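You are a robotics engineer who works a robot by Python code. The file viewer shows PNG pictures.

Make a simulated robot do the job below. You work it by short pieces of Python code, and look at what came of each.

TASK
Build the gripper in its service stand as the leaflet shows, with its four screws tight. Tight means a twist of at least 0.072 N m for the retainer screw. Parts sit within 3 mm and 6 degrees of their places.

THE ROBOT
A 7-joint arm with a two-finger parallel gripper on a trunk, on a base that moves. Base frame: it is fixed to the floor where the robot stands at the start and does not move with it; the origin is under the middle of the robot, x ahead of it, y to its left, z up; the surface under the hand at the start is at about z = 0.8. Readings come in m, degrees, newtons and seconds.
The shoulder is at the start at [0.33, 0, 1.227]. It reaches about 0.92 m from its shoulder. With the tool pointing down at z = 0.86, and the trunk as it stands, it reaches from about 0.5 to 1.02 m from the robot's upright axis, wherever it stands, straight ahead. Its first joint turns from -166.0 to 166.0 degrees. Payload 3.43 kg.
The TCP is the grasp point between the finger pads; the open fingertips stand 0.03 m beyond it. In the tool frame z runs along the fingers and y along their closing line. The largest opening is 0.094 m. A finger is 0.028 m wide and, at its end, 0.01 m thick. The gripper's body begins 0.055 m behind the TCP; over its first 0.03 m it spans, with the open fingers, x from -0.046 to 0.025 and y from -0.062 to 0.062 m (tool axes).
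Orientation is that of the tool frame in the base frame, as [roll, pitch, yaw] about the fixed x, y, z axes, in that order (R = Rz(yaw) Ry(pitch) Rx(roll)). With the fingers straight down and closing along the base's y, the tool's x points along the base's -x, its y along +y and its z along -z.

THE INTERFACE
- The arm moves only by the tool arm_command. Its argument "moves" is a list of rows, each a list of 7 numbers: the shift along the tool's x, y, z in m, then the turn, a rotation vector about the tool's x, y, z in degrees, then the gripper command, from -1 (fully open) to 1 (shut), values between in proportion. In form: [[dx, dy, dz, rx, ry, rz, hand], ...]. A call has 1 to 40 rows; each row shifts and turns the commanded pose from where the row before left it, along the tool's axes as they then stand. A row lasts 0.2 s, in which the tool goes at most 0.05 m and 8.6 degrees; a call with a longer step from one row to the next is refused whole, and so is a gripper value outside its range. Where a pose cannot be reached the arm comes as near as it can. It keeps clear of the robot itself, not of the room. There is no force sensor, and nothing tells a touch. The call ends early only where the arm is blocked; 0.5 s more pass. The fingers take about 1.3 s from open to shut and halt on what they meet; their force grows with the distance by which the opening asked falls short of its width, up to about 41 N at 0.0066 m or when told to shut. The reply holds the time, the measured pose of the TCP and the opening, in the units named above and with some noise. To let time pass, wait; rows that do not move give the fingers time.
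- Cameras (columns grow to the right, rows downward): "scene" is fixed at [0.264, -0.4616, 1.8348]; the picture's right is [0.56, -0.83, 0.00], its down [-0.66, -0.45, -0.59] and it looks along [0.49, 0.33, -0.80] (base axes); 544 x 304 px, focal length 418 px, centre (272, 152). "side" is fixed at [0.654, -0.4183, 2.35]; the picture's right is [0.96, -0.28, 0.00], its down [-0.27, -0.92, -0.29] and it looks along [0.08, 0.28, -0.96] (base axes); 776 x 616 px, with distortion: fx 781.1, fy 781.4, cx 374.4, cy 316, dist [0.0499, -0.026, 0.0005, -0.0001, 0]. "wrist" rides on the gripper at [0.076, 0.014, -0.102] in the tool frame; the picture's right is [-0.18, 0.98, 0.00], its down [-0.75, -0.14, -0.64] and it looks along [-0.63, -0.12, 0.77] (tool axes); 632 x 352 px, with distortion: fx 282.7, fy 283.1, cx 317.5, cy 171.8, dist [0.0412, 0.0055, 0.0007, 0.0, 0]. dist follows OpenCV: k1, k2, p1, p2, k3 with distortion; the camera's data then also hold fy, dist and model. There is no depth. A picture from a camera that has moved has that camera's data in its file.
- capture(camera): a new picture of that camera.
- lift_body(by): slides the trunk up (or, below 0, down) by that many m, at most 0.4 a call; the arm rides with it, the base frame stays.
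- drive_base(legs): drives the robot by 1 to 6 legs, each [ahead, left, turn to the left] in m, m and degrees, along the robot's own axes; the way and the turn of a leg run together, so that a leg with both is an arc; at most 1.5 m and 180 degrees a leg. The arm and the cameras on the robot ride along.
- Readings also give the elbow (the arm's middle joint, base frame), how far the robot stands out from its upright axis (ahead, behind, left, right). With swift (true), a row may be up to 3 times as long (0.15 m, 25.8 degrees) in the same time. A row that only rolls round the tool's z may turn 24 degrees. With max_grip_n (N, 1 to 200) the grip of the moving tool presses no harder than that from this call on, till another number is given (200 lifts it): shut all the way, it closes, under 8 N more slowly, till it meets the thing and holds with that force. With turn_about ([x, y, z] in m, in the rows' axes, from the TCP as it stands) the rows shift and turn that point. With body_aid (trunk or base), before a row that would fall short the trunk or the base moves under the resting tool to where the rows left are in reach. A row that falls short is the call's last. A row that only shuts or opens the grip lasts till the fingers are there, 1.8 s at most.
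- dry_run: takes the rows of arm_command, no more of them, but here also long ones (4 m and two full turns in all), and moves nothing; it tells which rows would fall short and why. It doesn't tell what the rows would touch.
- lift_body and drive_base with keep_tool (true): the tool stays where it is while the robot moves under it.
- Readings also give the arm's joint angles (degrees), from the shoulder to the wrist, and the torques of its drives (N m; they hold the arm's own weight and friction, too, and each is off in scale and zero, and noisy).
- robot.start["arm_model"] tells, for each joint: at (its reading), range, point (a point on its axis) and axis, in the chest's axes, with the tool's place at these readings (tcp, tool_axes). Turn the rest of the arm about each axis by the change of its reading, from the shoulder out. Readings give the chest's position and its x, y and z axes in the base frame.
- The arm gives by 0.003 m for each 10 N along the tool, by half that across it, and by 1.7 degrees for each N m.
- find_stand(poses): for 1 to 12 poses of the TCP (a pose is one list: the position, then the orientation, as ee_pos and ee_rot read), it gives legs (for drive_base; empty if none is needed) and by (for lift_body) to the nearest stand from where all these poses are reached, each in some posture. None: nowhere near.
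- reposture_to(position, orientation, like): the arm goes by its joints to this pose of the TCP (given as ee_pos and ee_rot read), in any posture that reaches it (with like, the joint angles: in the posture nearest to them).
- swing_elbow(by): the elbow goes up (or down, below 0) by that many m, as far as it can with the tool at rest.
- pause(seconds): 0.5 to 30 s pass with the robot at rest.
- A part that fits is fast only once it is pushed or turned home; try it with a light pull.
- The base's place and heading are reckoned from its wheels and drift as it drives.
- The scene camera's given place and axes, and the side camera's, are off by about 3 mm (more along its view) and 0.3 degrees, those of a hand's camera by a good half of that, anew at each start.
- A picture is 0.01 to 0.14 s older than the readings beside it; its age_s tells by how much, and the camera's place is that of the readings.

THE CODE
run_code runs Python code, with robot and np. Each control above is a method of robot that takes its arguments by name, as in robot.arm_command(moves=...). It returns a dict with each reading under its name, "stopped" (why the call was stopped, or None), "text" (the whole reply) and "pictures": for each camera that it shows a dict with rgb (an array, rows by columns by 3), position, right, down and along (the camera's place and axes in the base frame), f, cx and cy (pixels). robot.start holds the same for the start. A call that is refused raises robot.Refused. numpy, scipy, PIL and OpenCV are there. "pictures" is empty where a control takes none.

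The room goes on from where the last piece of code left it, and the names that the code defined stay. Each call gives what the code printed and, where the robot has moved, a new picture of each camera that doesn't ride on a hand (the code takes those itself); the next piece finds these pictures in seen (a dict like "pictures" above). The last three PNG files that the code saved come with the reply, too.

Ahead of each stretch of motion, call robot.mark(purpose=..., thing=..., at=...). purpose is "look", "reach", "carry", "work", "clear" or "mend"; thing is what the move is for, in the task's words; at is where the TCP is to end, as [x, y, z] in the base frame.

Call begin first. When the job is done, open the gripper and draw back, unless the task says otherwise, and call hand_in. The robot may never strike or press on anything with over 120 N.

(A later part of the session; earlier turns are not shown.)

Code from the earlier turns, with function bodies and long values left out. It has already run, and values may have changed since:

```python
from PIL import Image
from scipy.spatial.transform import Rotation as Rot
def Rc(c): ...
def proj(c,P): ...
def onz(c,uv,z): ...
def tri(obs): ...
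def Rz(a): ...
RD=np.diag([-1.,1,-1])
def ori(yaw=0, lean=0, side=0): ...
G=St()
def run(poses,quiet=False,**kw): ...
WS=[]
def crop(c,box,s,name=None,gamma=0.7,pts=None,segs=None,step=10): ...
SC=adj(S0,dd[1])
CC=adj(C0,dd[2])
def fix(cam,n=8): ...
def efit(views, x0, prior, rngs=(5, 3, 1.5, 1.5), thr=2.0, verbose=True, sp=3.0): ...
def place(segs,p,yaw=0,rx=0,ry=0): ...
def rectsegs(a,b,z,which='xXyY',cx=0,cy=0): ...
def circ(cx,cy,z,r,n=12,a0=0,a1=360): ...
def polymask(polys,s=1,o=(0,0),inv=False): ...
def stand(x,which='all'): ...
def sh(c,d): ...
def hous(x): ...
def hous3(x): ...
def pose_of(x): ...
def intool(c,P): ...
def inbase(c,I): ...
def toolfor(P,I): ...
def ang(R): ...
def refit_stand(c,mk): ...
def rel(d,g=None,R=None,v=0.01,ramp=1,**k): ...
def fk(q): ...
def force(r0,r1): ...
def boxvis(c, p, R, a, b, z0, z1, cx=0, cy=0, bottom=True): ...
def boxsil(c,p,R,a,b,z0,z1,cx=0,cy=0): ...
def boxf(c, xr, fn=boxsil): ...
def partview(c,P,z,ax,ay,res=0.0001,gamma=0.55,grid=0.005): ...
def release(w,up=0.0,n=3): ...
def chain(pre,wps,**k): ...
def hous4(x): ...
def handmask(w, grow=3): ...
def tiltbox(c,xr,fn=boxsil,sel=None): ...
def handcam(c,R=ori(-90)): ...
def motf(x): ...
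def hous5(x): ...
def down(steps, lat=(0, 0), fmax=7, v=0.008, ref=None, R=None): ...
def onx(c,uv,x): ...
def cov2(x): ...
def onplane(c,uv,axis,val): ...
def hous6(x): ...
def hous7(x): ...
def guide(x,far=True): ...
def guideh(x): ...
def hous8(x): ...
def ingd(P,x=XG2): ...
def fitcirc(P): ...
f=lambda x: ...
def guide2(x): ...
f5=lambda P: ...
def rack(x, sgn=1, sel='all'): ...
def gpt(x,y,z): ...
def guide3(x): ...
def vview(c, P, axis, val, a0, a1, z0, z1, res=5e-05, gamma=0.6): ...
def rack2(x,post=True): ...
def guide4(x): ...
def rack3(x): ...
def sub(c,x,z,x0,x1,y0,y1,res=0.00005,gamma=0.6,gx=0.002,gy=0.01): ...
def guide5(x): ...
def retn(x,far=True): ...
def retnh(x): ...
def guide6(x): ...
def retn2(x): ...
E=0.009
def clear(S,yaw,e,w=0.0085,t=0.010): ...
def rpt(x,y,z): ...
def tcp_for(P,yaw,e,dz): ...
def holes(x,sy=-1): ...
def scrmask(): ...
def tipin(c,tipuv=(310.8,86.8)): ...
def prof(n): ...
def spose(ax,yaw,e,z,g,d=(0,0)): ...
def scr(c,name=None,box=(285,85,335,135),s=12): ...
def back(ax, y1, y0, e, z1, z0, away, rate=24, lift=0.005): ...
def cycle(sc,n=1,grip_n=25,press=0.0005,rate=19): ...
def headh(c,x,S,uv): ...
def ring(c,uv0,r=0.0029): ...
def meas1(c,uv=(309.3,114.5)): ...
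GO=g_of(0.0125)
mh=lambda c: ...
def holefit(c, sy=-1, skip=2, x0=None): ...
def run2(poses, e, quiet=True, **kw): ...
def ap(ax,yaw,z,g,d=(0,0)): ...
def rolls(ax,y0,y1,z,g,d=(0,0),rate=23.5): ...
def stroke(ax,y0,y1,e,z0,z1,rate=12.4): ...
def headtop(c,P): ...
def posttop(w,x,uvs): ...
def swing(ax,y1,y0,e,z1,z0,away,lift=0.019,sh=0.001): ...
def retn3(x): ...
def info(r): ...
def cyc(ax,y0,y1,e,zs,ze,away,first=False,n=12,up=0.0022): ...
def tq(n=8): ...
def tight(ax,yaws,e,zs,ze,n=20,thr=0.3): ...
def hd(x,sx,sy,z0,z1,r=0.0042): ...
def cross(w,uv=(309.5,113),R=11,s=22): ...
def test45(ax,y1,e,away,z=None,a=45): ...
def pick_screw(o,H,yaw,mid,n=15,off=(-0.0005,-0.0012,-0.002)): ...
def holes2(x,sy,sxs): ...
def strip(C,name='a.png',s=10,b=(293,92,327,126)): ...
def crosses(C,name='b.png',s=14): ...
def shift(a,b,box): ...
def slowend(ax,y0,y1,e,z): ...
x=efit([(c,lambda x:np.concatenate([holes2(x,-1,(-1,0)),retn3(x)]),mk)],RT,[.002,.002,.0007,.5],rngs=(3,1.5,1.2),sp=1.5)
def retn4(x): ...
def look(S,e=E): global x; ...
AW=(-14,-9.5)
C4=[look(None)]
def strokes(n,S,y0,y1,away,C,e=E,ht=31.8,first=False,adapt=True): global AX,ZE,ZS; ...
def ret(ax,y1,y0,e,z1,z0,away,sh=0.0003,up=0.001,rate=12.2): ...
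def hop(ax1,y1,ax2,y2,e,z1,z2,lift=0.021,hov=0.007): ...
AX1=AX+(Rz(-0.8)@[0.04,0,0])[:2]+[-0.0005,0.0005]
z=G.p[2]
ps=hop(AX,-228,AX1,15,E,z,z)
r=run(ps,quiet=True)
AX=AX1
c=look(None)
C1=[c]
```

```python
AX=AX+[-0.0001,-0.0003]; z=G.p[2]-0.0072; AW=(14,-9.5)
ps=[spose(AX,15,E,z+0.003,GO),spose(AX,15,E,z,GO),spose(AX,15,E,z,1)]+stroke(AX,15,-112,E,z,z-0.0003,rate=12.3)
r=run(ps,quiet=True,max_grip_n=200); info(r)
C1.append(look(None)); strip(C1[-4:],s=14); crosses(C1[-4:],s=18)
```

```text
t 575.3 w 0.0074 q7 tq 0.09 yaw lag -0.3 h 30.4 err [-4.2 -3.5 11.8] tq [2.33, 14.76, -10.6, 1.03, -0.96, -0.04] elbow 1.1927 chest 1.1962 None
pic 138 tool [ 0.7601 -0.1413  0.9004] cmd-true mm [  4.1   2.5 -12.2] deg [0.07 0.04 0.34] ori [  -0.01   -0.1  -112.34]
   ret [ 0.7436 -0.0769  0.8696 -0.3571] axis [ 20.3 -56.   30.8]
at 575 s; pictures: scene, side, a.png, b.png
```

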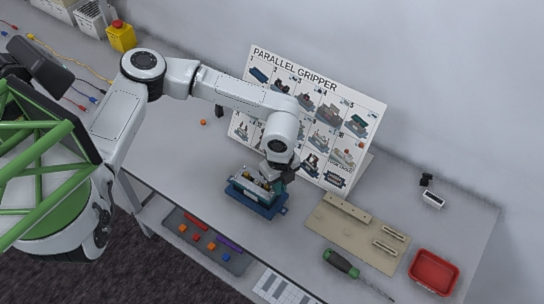

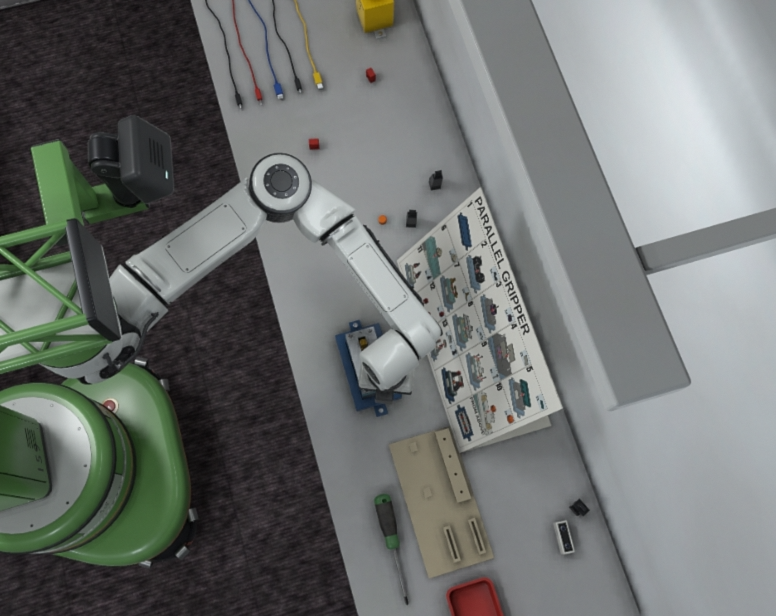

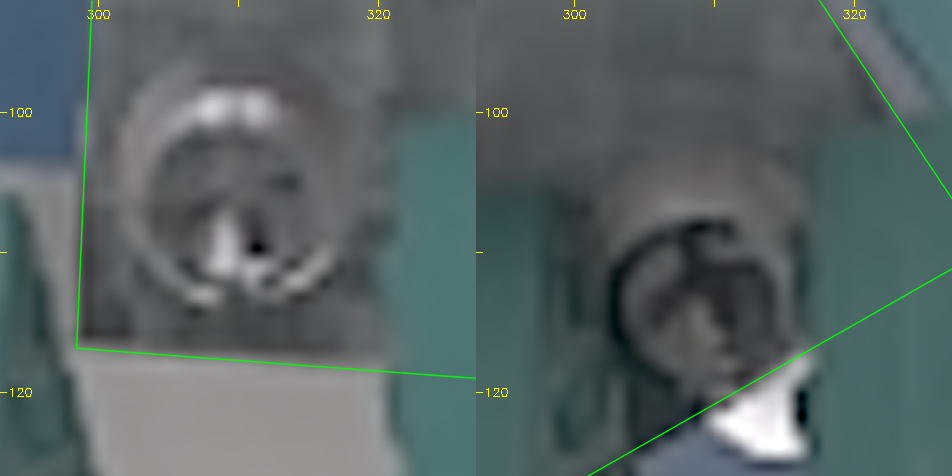

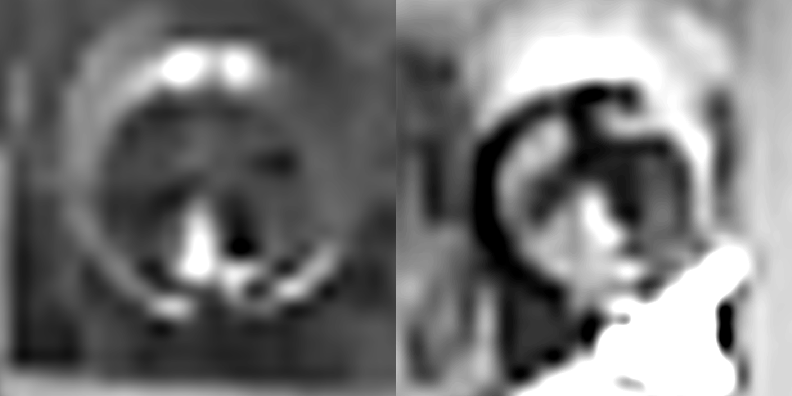

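```python
ZS=ZE=G.p[2]; ZS+=0.0003
strokes(1,(0.02,-0.056),23,-112,AW,C1,ht=30.6); strip(C1[1:],s=14); crosses(C1[1:],s=18)
```

```text
t 582.1 w 0.0074 q7 tq 0.16 yaw lag -0.1 h 29.7 err [-5.  -4.4 11.2] tq [0.12, 14.78, -8.96, 1.27, -0.7, -0.23] elbow 1.1919 chest 1.2051 None
pic 139 tool [ 0.7599 -0.1415  0.8998] cmd-true mm [  4.    3.  -11.8] deg [ 0.16 -0.21  0.09] ori [  -0.31   -0.02 -112.09]
   ret [ 0.7434 -0.0774  0.8685 -0.6963] axis [ 20.5 -55.4  31.2]
at 582 s; pictures: scene, side, a.png, b.png
```

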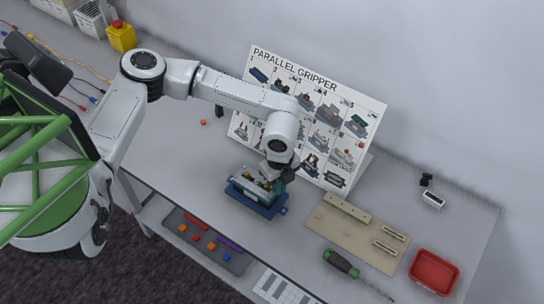

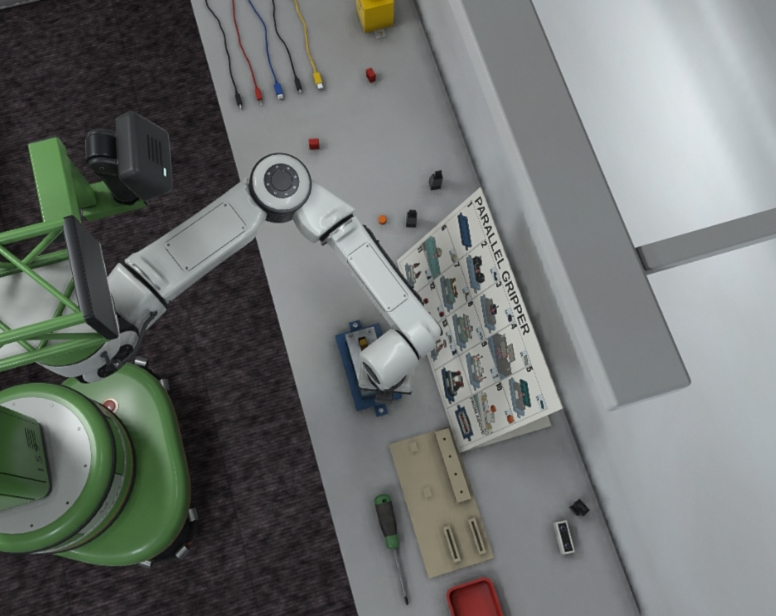

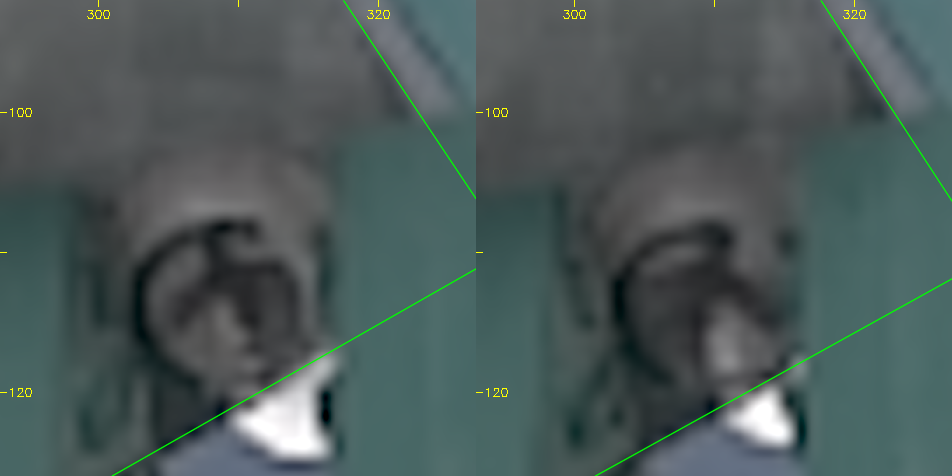

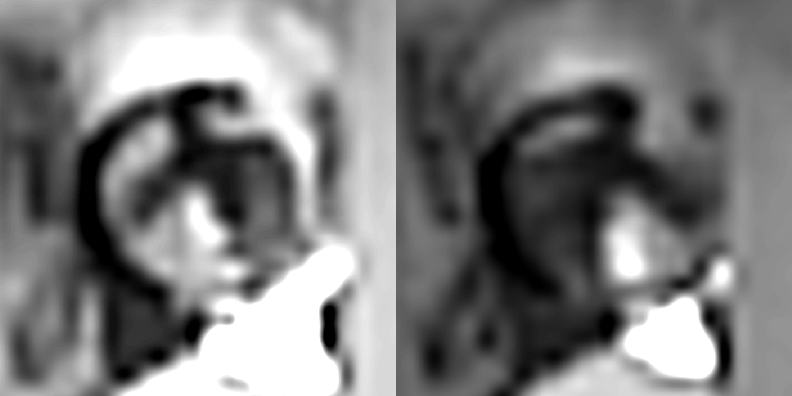

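```python
strokes(1,(0.02,-0.056),23,-112,AW,C1,ht=30.6); strip(C1[1:],s=14); crosses(C1[1:],s=18)
```

```text
t 588.9 w 0.0078 q7 tq 0.14 yaw lag -0.5 h 31.3 err [-4.9 -3.8 12.9] tq [1.19, 13.64, -8.01, 2.2, -0.94, -0.23] elbow 1.1905 chest 1.2052 None
pic 140 tool [ 0.7593 -0.1409  0.9004] cmd-true mm [  4.5   2.9 -12.5] deg [0.14 0.16 0.52] ori [   0.06   -0.24 -112.52]
   ret [ 0.7434 -0.0764  0.8688 -0.8241] axis [ 20.1 -55.9  31.6]
at 589 s; pictures: scene, side, a.png, b.png
```

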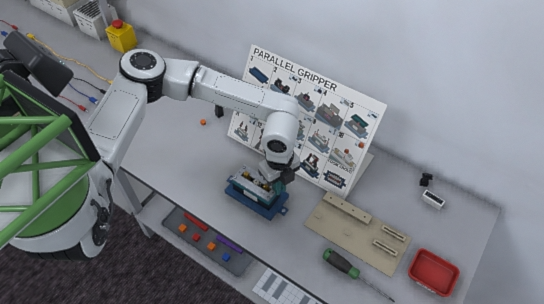

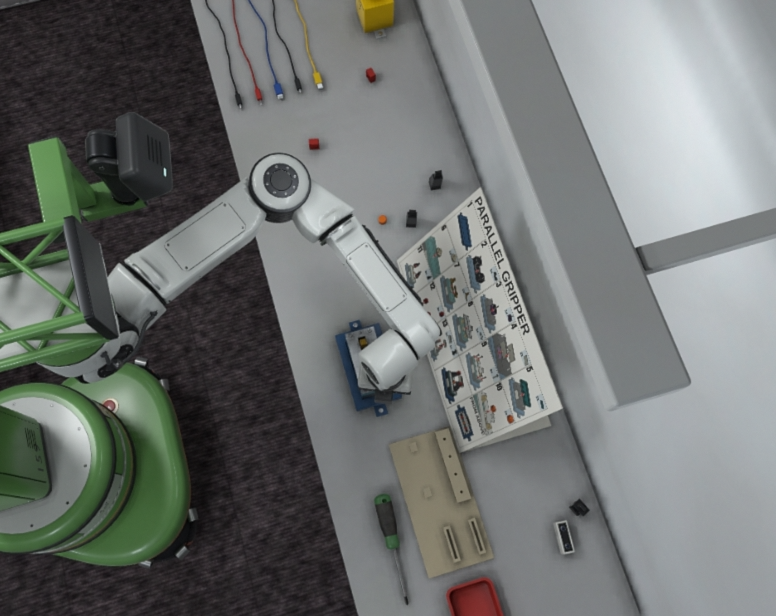

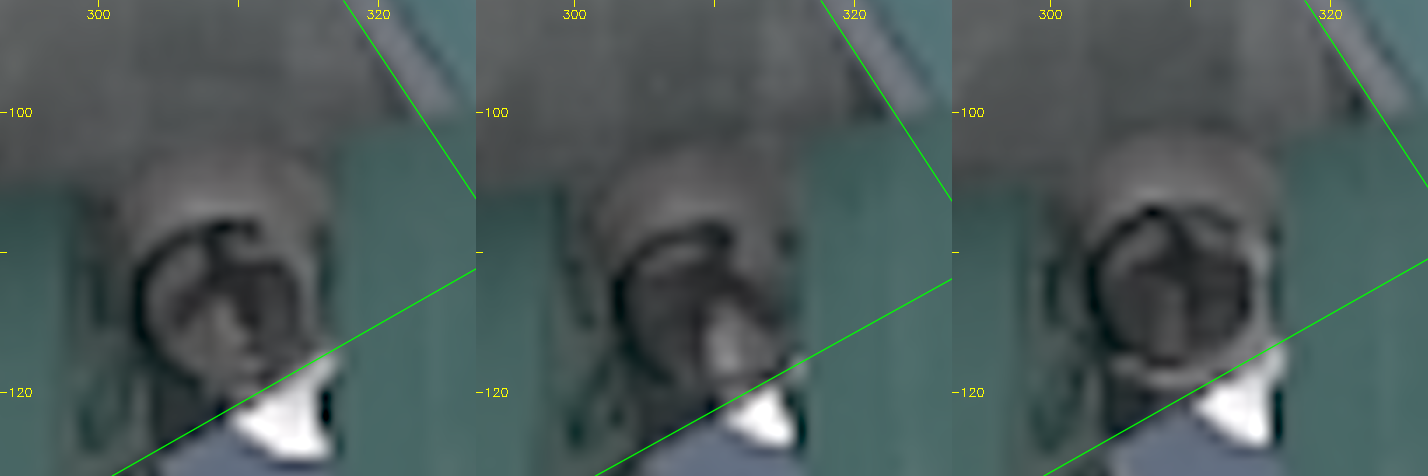

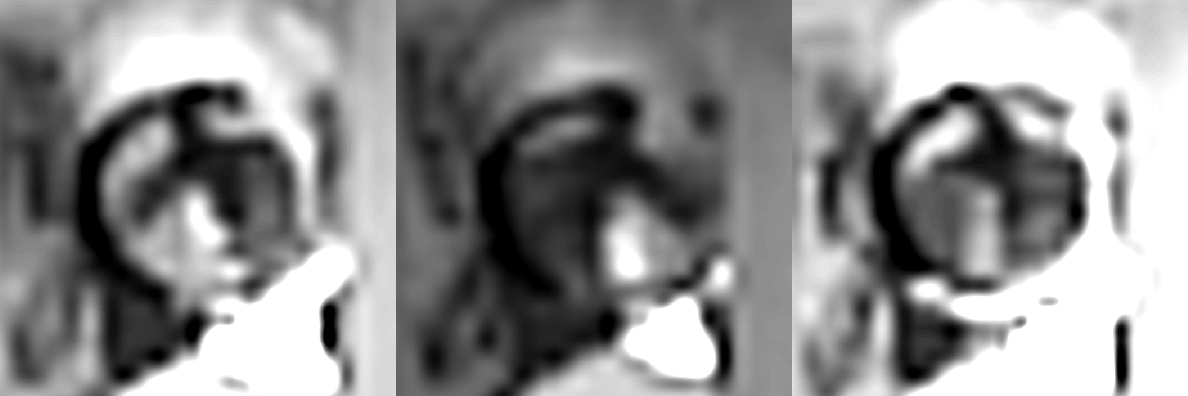

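```python
z=G.p[2]-0.0005
ps=[(G.p.copy(),G.R.copy(),GO)]+ret(AX,-112,-67,E,z,z,AW,up=0.0005,sh=0)
ps+=[(ps[-1][0].copy(),ps[-1][1].copy(),1)]+stroke(AX,-67,-112,E,z,z)
r=run(ps,quiet=True,max_grip_n=200); info(r)
C1.append(look(None)); strip(C1[-4:],s=12); crosses(C1[-4:],s=18)
```

```text
t 592.8 w 0.0074 q7 tq 0.17 yaw lag -0.6 h 30.8 err [-4.7 -3.6 12.9] tq [1.54, 14.48, -8.03, 1.91, -0.98, -0.51] elbow 1.1928 chest 1.2008 None
pic 141 tool [ 0.7595 -0.1413  0.9005] cmd-true mm [  4.2   3.3 -13.1] deg [-0.02  0.09  0.59] ori [   0.1    -0.04 -112.59]
   ret [ 0.7434 -0.077   0.8692 -0.7618] axis [ 20.3 -55.7  31.3]
at 593 s; pictures: scene, side, a.png, b.png
```

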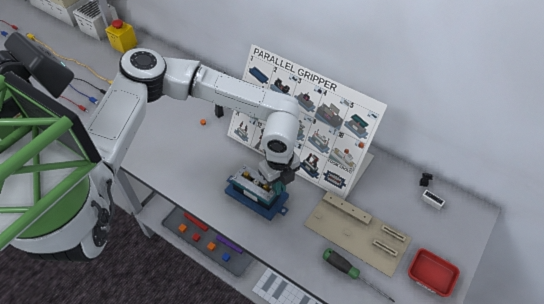

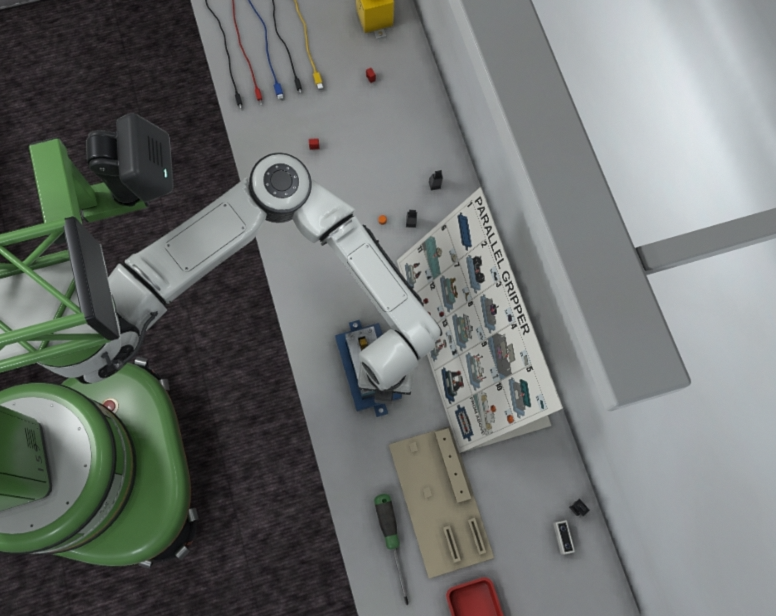

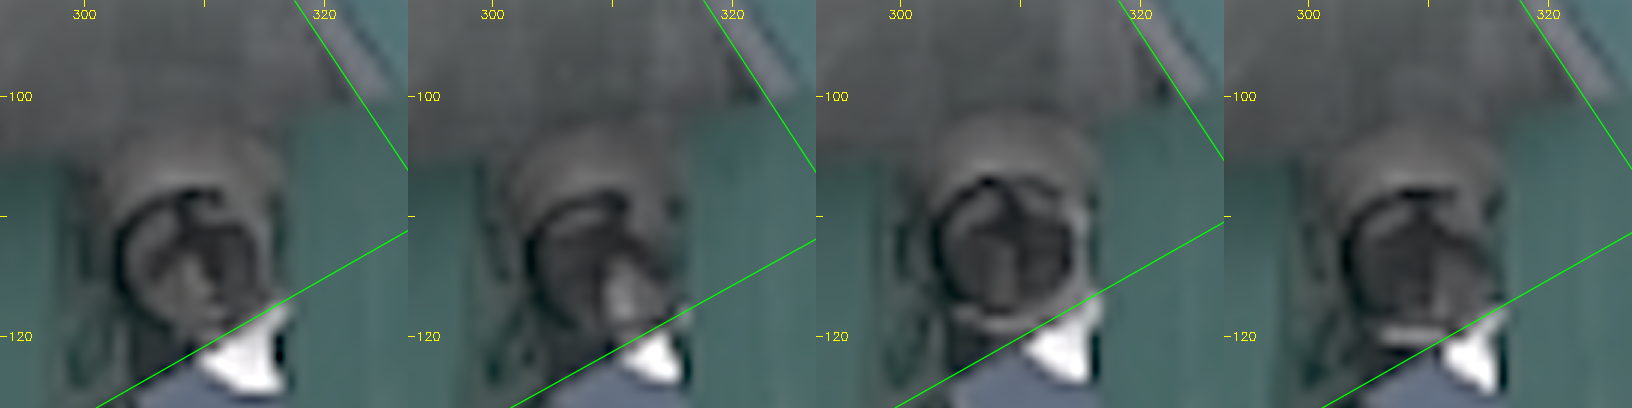

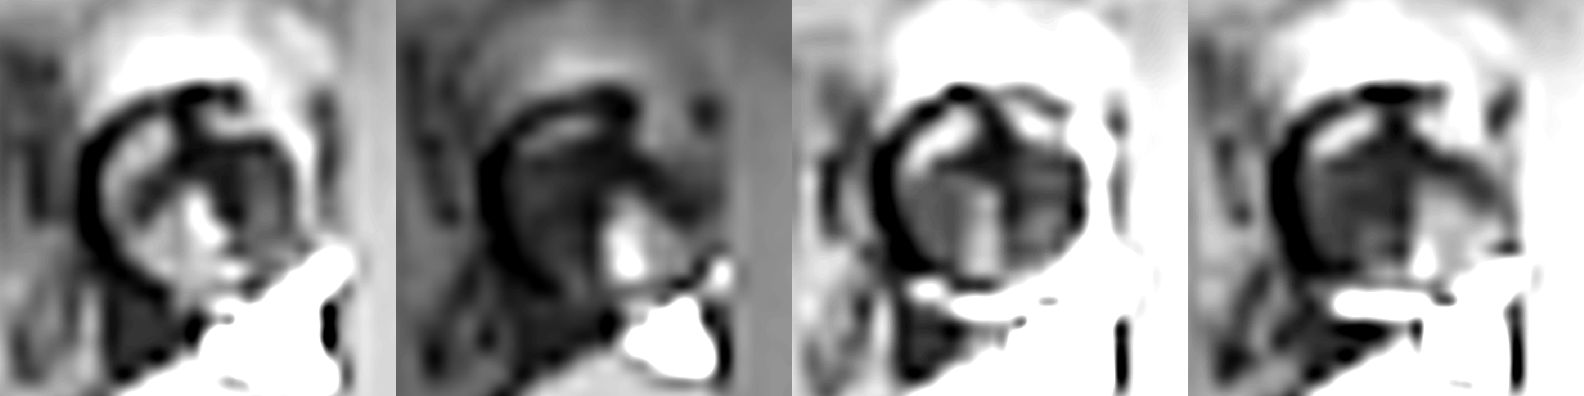

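```python
for nm,P in (('cap',(0.862,0.225,0.806)),('f1',(0.92,0.205,0.83)),('f2',(0.995,0.28,0.83)),('pad1',(0.77,0.44,0.81)),('pad2',(0.92,0.55,0.81)),('cam',(1.005,-0.495,0.81)),('mount',(1.05,-0.455,0.82))):
    L=[]
    for k,w in enumerate(WS):
        Q=(np.array(P)-w['position'])@Rc(w).T
        if Q[2]<0.05: continue
        u=proj(w,[P])[0]
        if abs(Q[0]/Q[2])<1.2 and abs(Q[1]/Q[2])<0.7 and 5<u[0]<627 and 5<u[1]<347 and handmask(w['width'],1)[int(u[1]),int(u[0])]>0: L.append((round(float(Q[2]),2),k,int(u[0]),int(u[1])))
    print(nm,sorted(L)[:10])
```

```text
cap [(0.27, 31, 595, 239), (0.34, 135, 53, 263), (0.35, 124, 58, 258), (0.35, 125, 54, 259), (0.35, 126, 56, 261), (0.35, 127, 57, 262), (0.35, 128, 56, 261), (0.35, 129, 57, 261), (0.35, 130, 55, 260), (0.35, 131, 56, 262)]
f1 [(0.2, 54, 619, 279)]
f2 [(0.3, 10, 601, 252), (0.34, 0, 586, 11), (0.35, 1, 618, 95)]
pad1 [(0.39, 97, 54, 299), (0.39, 98, 56, 297), (0.39, 99, 54, 300)]
pad2 []
cam [(0.17, 22, 587, 131), (0.22, 44, 601, 193), (0.23, 43, 605, 170), (0.28, 38, 585, 292), (0.3, 37, 567, 260), (0.41, 46, 549, 298), (0.41, 47, 548, 296), (0.41, 49, 552, 298), (0.46, 92, 568, 325)]
mount [(0.22, 100, 609, 190), (0.25, 60, 587, 266), (0.25, 75, 586, 222), (0.27, 59, 572, 250), (0.27, 61, 567, 240), (0.36, 137, 32, 281), (0.37, 46, 605, 289), (0.37, 47, 604, 287), (0.37, 48, 605, 293), (0.37, 50, 605, 292)]
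at 593 s; pictures: none, as the robot has not moved
```

```python
SS=fix('side',12); CS=fix('scene',12)
def around(w,P,R=25,s=8,gamma=0.7,**k):
    u=np.round(proj(w,[P])[0]); return crop(w,(u[0]-R,u[1]-R,u[0]+R,u[1]+R),s,gamma=gamma,**k)
Ps=[(0.862,0.225,0.806),(0.92,0.205,0.83),(0.995,0.28,0.83),(0.77,0.44,0.81),(0.92,0.55,0.81)]
Image.fromarray(np.vstack([np.hstack([around(w,P,20,9) for P in Ps]) for w in(SC,CC)])).save('a.png')
Image.fromarray(np.hstack([around(WS[k],Ps[j],35,6) for k,j in((31,0),(135,0),(54,1),(10,2))])).save('b.png')
Image.fromarray(np.hstack([around(WS[k],P,45,5) for k,P in((22,(1.005,-0.495,0.81)),(44,(1.005,-0.495,0.81)),(100,(1.05,-0.455,0.82)),(60,(1.05,-0.455,0.82)))])).save('c.png')
```

```text
at 593 s; pictures: a.png, b.png, c.png
```

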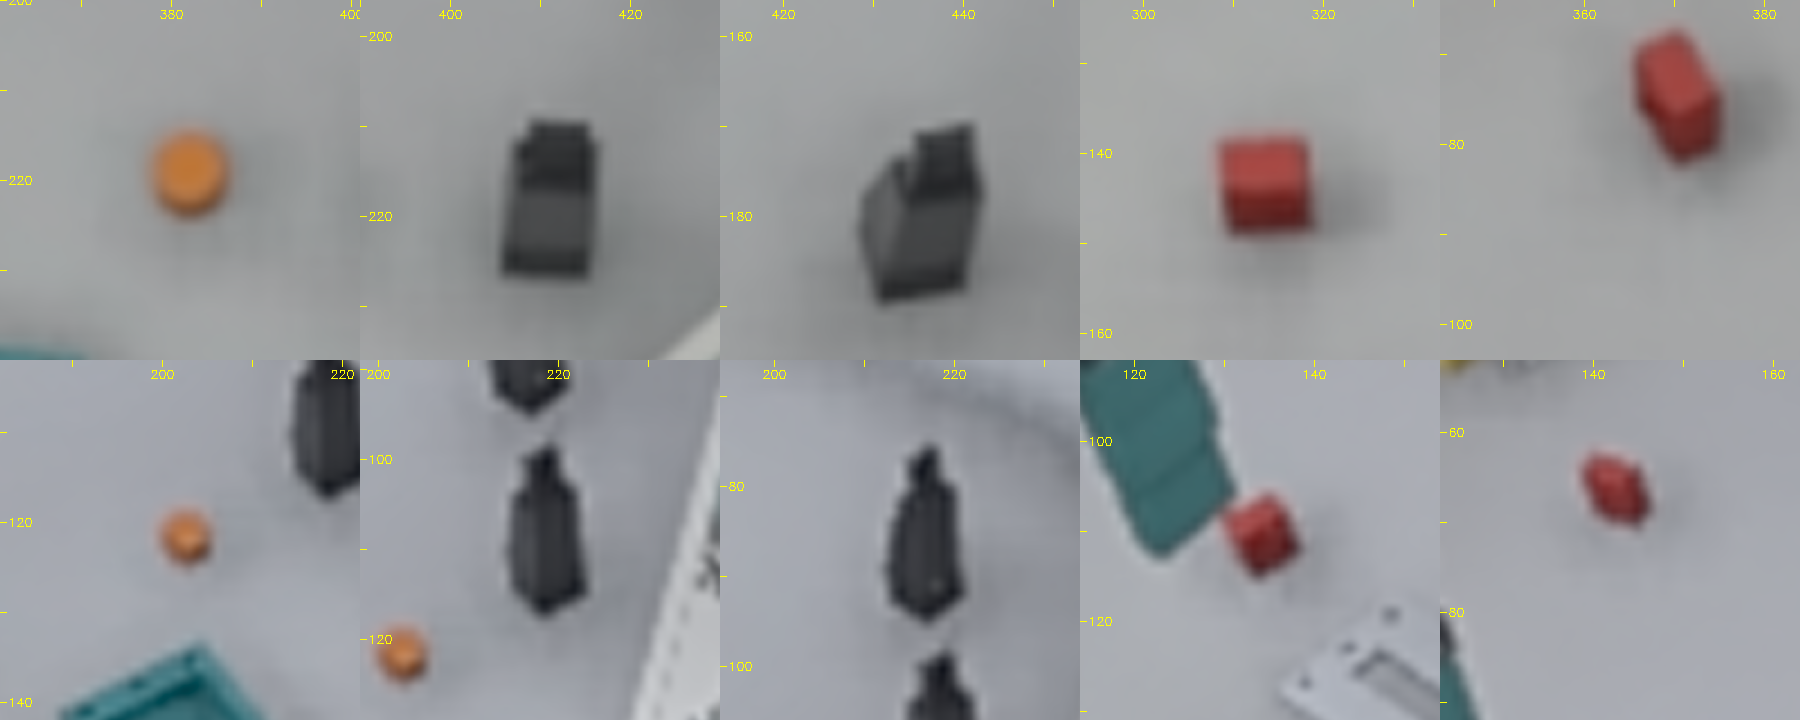

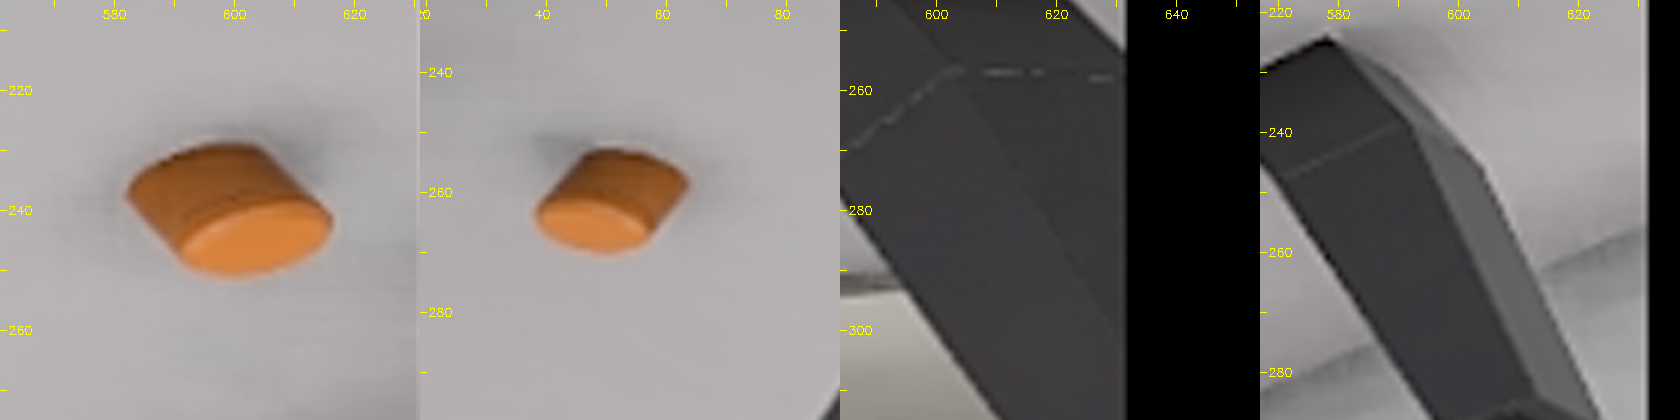

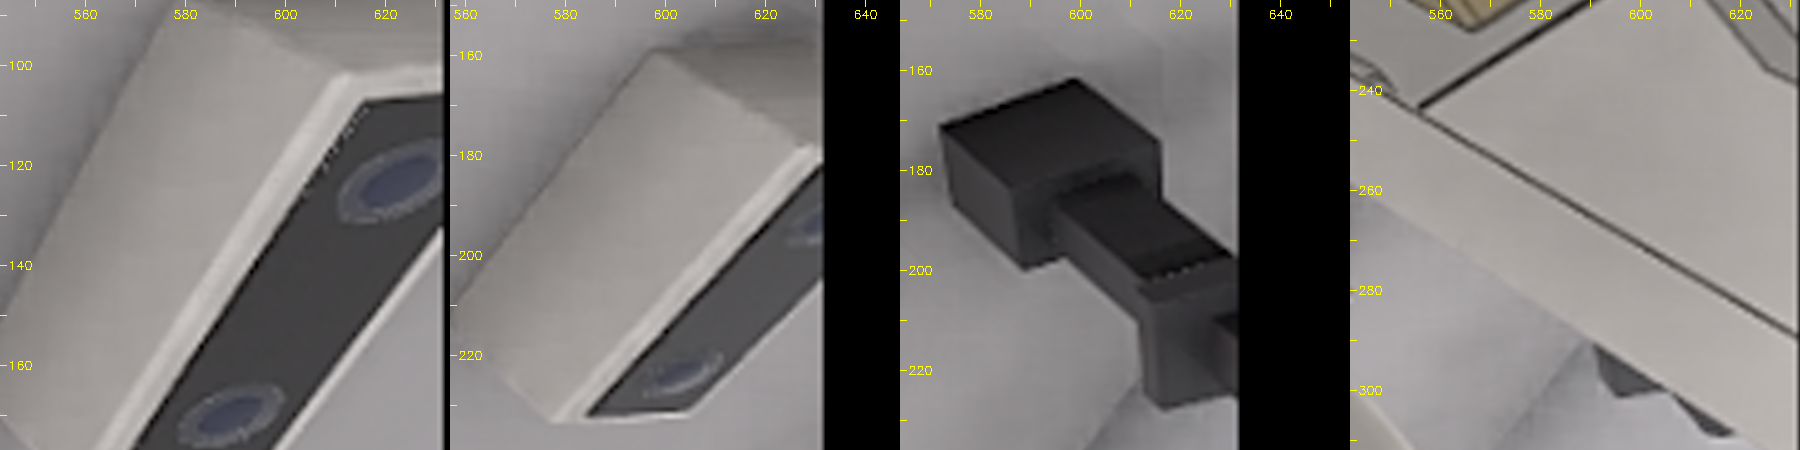

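```python
def cylsil(c,p,r,z0,z1,rt=None,n=8):
    e=c['position']-np.array(p); a=np.degrees(np.arctan2(e[1],e[0])); d=np.hypot(e[0],e[1]); t=np.degrees(np.arccos(min(1,r/d)))
    rt=r if rt is None else rt
    S=circ(p[0],p[1],p[2]+z0,r,n,a-t,a+t)+circ(p[0],p[1],p[2]+z1,rt,n,a+t,a+360-t)
    for s_ in(-1,1):
        q=np.array([p[0]+r*np.cos(np.radians(a+s_*t)),p[1]+r*np.sin(np.radians(a+s_*t)),p[2]]); S.append((q+[0,0,z0],q+[0,0,z1]))
    return np.array(S)
V=[(w,(lambda w:lambda x:cylsil(w,x[:3],x[3],0,x[4]))(w),None) for w in(WS[31],WS[135],WS[128],SC,CC)]
XC=efit(V,[0.862,0.223,0.801,0.0085,0.012],[.004,.004,.001,.002,.003],rngs=(6,4,2,1.5,1.5),sp=1.5)
Image.fromarray(np.hstack([around(w,XC[:3]+[0,0,0.006],R,200//R,segs=f(XC)) for (w,f,m),R in zip(V,(25,20,20,10,10))])).save('a.png')
```

```text
fit [0.8651 0.2235 0.7996 0.0088 0.0118] 
  sd [0.0001 0.0001 0.0001 0.0001 0.0001] n [50, 37, 37, 18, 18] med [0.09, 0.05, 0.08, 0.51, 0.47]
at 593 s; pictures: a.png
```

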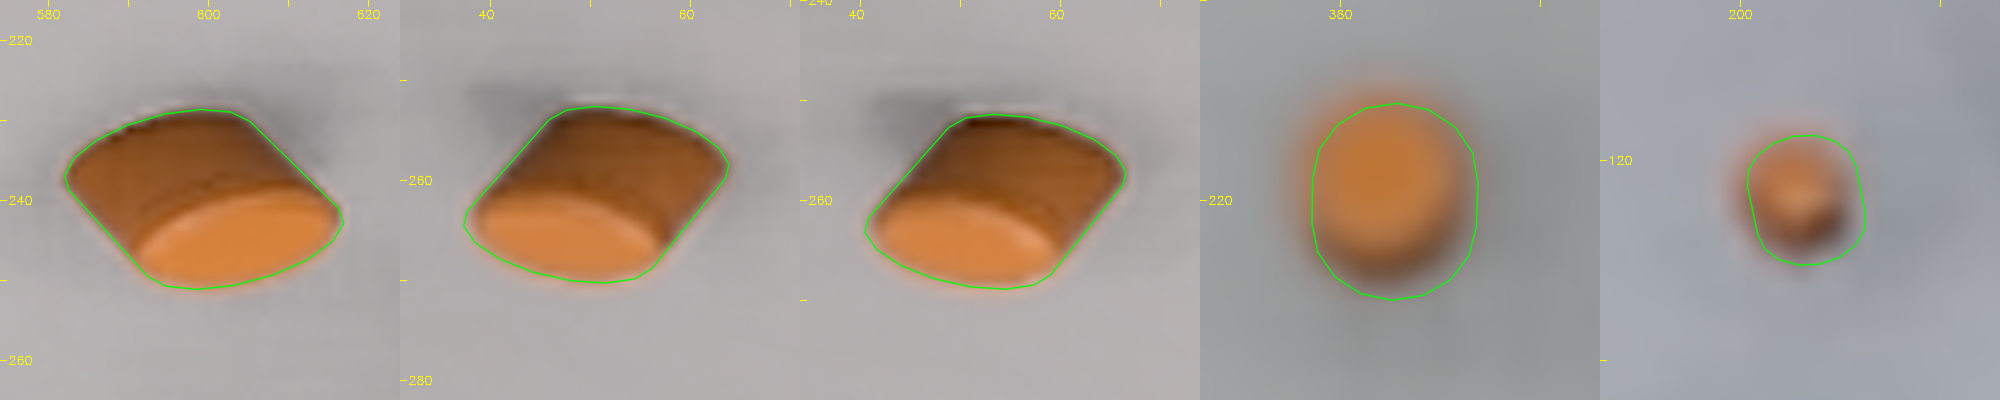

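```python
Image.fromarray(np.hstack([crop(WS[54],(500,170,632,352),4,gamma=0.6),crop(WS[10],(500,170,632,352),4,gamma=0.6)])).save('a.png')
Image.fromarray(np.hstack([crop(WS[0],(500,0,632,130),6,gamma=0.6),crop(WS[1],(500,20,632,150),6,gamma=0.6)])).save('b.png')
for k in(0,1,10,54): print(k,WS[k]['position'],WS[k]['tool'][0],np.round(Rot.from_matrix(WS[k]['tool'][1]@RD).as_euler('xyz',degrees=True)))
P,e=tri([(SC,(412,210)),(CC,(218.7,99))]); print('f1 top',P,e)
P,e=tri([(SC,(438,171)),(CC,(217,76))]); print('f2 top',P,e)
```

```text
0 [ 0.7509 -0.0585  1.1012] [ 0.8693 -0.0546  1.0469] [  0. -28.  10.]
1 [ 0.7231 -0.1141  0.9908] [ 0.8443 -0.1022  0.9443] [  0. -32.  14.]
10 [0.6222 0.3797 1.0075] [0.6554 0.3074 0.9043] [ -0.  -0. -53.]
54 [0.7723 0.4264 0.935 ] [0.7507 0.3506 0.8312] [  0.   0. -94.]
f1 top [0.9184 0.1938 0.8844] [array([0.39, 0.44]), array([-0.37, -0.11])]
f2 top [0.9955 0.2623 0.885 ] [array([0.22, 0.24]), array([-0.2 , -0.06])]
at 593 s; pictures: a.png, b.png
```

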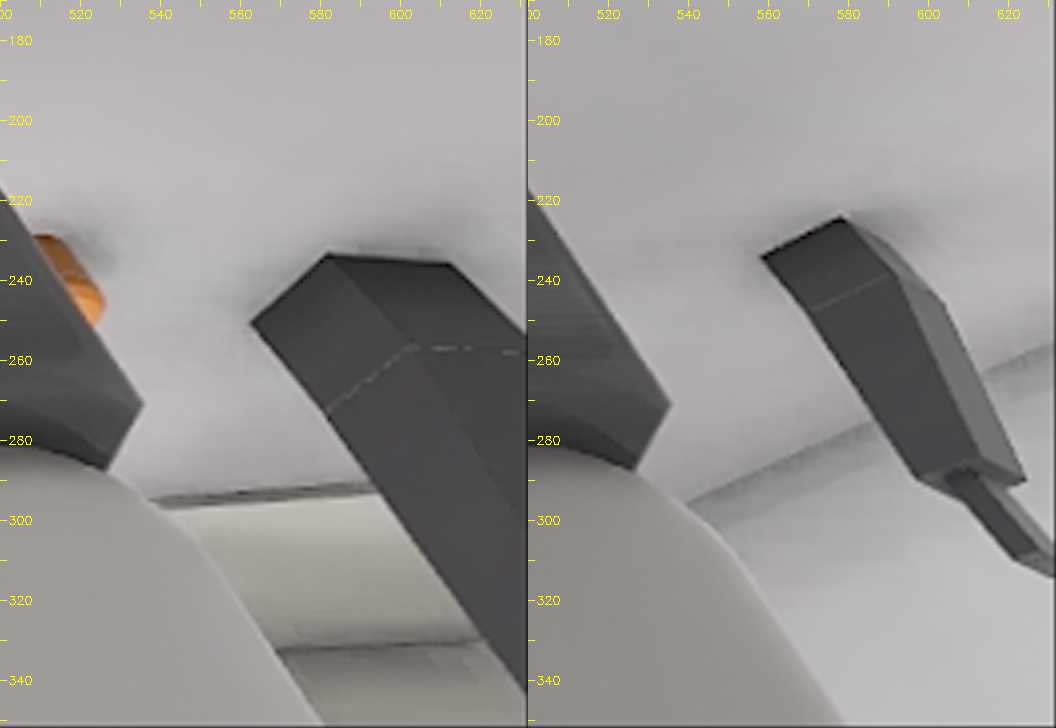

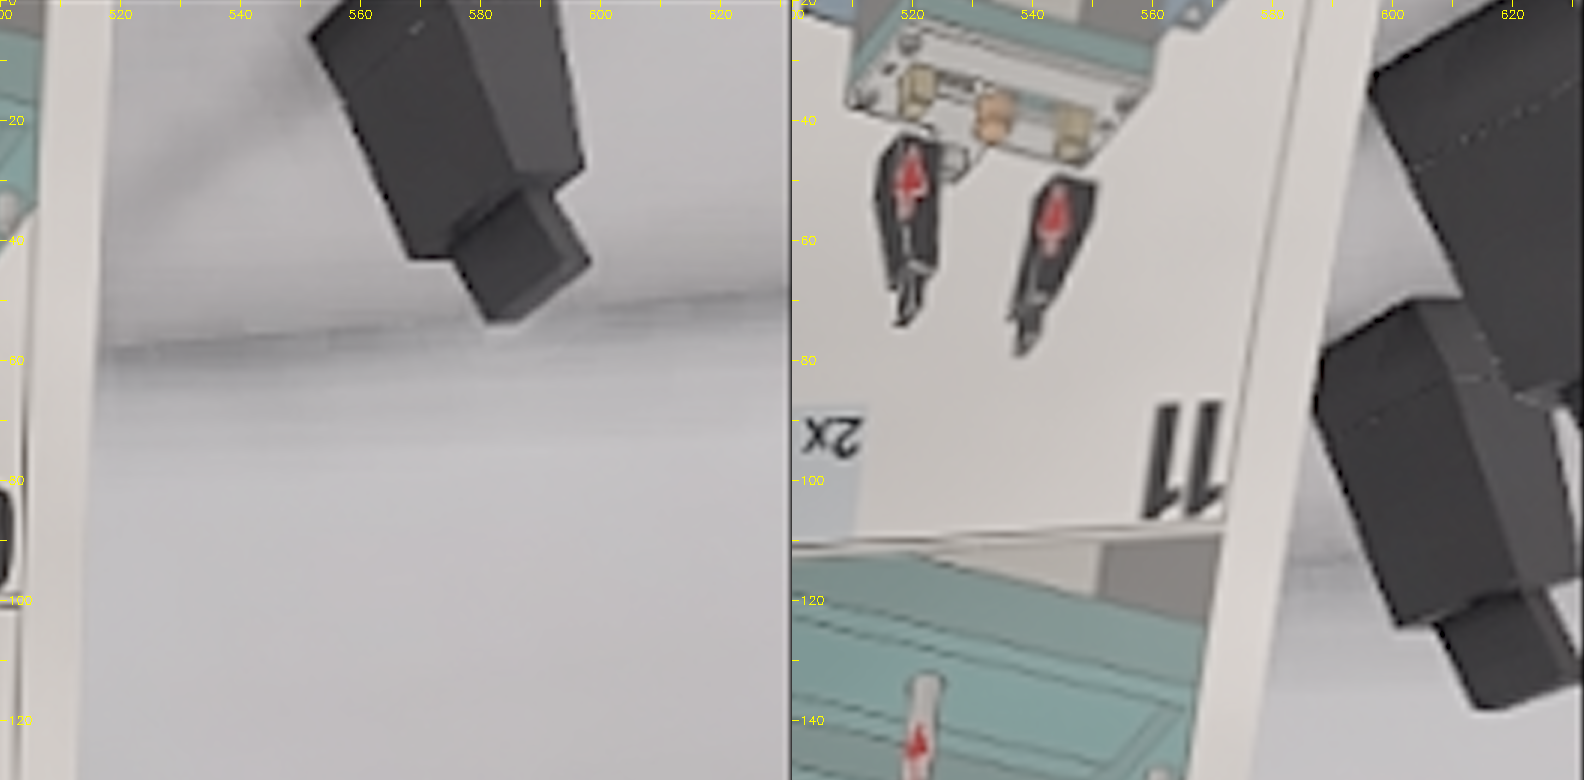

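```python
print('f2 base SC',onz(SC,[(430.5,189.7),(440.5,188.3)],0.8)); print('f2 base 10',onz(WS[10],[(558,234),(578.5,224),(590,231)],0.8))
print('f2 base 1',onz(WS[1],[(588,80),(603.5,70)],0.8),'0',onz(WS[0],[(551.3,6.2)],0.8))
print('f1 base SC',onz(SC,[(405.7,226.5),(415.5,226.8)],0.8)); print('f1 base 54',onz(WS[54],[(562.5,250.5),(582.3,233),(612,235.5)],0.8)); print('f1 1',onz(WS[1],[(596,33)],0.8))
print(tri([(WS[0],(568,43)),(WS[1],(600.7,124.5))]))
print(tri([(WS[0],(597.3,28)),(WS[1],(631,116))]))
print(tri([(WS[0],(581,54)),(WS[1],(613,138))]))
print(tri([(WS[0],(598.5,43.7)),(WS[1],(632,133))]))
print('10 shoulder',onz(WS[10],[(597,289.5),(613,283.5),(624.5,290)],0.866),'top',onz(WS[10],[(621,310),(626,308)],0.885))
```

```text
f2 base SC [[0.9858 0.2646 0.8   ]
 [1.0076 0.2616 0.8   ]]
f2 base 10 [[0.9842 0.2633 0.8   ]
 [0.9865 0.2844 0.8   ]
 [1.0079 0.2823 0.8   ]]
f2 base 1 [[1.0057 0.267  0.8   ]
 [0.9874 0.2662 0.8   ]] 0 [[1.0089 0.2628 0.8   ]]
f1 base SC [[0.9088 0.1976 0.8   ]
 [0.9287 0.1909 0.8   ]]
f1 base 54 [[0.9092 0.1949 0.8   ]
 [0.9165 0.2153 0.8   ]
 [0.9363 0.2081 0.8   ]]
f1 1 [[0.9292 0.1924 0.8   ]]
(array([1.0067, 0.2577, 0.8612]), [array([ 0.56, -0.35]), array([-0.6 ,  0.22])])
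(array([0.989 , 0.2731, 0.8611]), [array([ 0.25, -0.15]), array([-0.27,  0.09])])
(array([1.0059, 0.2638, 0.8794]), [array([ 0.35, -0.21]), array([-0.38,  0.13])])
(array([0.9914, 0.2682, 0.8806]), [array([ 0.14, -0.08]), array([-0.16,  0.05])])
10 shoulder [[0.9729 0.2621 0.866 ]
 [0.9734 0.2753 0.866 ]
 [0.9926 0.2732 0.866 ]] top [[0.9748 0.2658 0.885 ]
 [0.9742 0.27   0.885 ]]
at 593 s; pictures: none, as the robot has not moved
```

```python
from scipy.spatial import ConvexHull
def frus(r0,z0,r1,z1):
    # r=(x0,x1,y0,y1)
    return np.array([(r[i],r[j],z) for r,z in((r0,z0),(r1,z1)) for i,j in((0,2),(1,2),(1,3),(0,3))],float)
EDG=[(0,1),(1,2),(2,3),(3,0),(4,5),(5,6),(6,7),(7,4),(0,4),(1,5),(2,6),(3,7)]
def hidden(cam,P,solids,eps=2e-4):
    hid=np.zeros(len(P),bool); d=cam-P; L=np.linalg.norm(d,axis=1,keepdims=True); d=d/L
    for V in solids:
        Eq=ConvexHull(V).equations; a=P@Eq[:,:3].T+Eq[:,3]+eps; b=d@Eq[:,:3].T
        with np.errstate(divide='ignore',invalid='ignore'): t=-a/b
        t0=np.where(b<0,t,-np.inf).max(1); t1=np.where(b>0,t,np.inf).min(1); out=((np.abs(b)<1e-12)&(a>0)).any(1)
        hid|=(np.maximum(t0,0)<np.minimum(t1,L[:,0]))&~out
    return hid
def solidf(c,sf,x0,skip=(),n=6,extra=()):
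    # sf(x) -> list of 8-corner solids (base frame); visibility fixed at x0
    S=sf(x0); K=[]
    for k,V in enumerate(S):
        for m,(i,j) in enumerate(EDG):
            if (k,m) in skip: continue
            t=(np.arange(n)+.5)/n; h=hidden(c['position'],V[i]+(V[j]-V[i])*t[:,None],list(S)+list(extra))
            K+=[(k,i,j,a/n,(a+1)/n) for a in range(n) if not h[a]]
    K=np.array(K); k,i,j=K[:,:3].astype(int).T
    def f(x):
        S=np.array(sf(x)); A,B=S[k,i],S[k,j]; return np.stack([A+(B-A)*K[:,3:4],A+(B-A)*K[:,4:5]],1)
    return f
# finger: local y is outward; dims: a(y half), b(x half), h1,h2,h3, shoulder inner/outer, tenon centre, half thick, half wide, shoulder half wide
FD=np.array([0.0108,0.011,0.017,0.060,0.079,-0.016,-0.002,-0.009,0.0025,0.007,0.011])
def fing_local(D):
    a,b,h1,h2,h3,ui,uo,ut,t,tw,b2=D
    return [frus((-b,b,-a,a),0,(-b,b,-a,a),h1),frus((-b,b,-a,a),h1,(-b2,b2,ui,uo),h2),frus((-tw,tw,ut-t,ut+t),h2,(-tw,tw,ut-t,ut+t),h3)]
def put(S,x): 
    p,R=pose_of(x); return [V@R.T+p for V in S]
FSK=[(0,4),(0,5),(0,6),(0,7),(1,0),(1,1),(1,2),(1,3)]
f2=lambda x:put(fing_local(x[8:]),x[4:8]); f1=lambda x:put(fing_local(x[8:]),x[0:4])
x0=np.r_[0.9227,0.2015,0.8,-19.5,0.9966,0.273,0.8,-6,FD]
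def views(x0):
    V=[(WS[k],solidf(WS[k],f2,x0,FSK,extra=f1(x0)),handmask(WS[k]['width'],1)) for k in(0,1,10)]+[(WS[k],solidf(WS[k],f1,x0,FSK),None) for k in(1,54)]
    return V+[(w,solidf(w,f,x0,FSK),None) for w in(SC,CC) for f in(f1,f2)]
pr=[.003,.003,.0005,3]*2+[.001,.001,.003,.003,.003,.003,.003,.003,.001,.002,.001]
XF=efit(views(x0),x0,pr,rngs=(5,3,2,1.5),sp=2)
V=views(XF)
Image.fromarray(np.hstack([crop(w,b,4,gamma=0.6,segs=f(XF)) for (w,f,m),b in zip(V[:5],((532,0,632,150),(532,0,632,150),(532,200,632,350),(532,0,632,150),(532,200,632,350)))])).save('a.png')
Image.fromarray(np.hstack([around(w,P,20,10,segs=f(XF)) for (w,f,m),P in zip(V[5:],[XF[:3]+[0,0,.035],XF[4:7]+[0,0,.035]]*2)])).save('b.png')
```

```text
fit [  0.9216   0.2032   0.801  -19.4907   0.9968   0.2724   0.8006  -5.4268   0.0108   0.0109   0.0178   0.0612   0.0811  -0.0158  -0.0022  -0.0077   0.0017
   0.0079   0.0097] 
  sd [0.     0.0001 0.0001 0.2897 0.0001 0.0001 0.0001 0.2023 0.     0.0001 0.0004 0.0002 0.0002 0.0001 0.0001 0.0001 0.0001 0.0001 0.0001] n [94, 101, 152, 53, 103, 123, 108, 101, 103] med [0.59, 0.26, 0.24, 0.23, 0.07, 0.34, 0.25, 0.44, 0.58]
at 593 s; pictures: a.png, b.png
```

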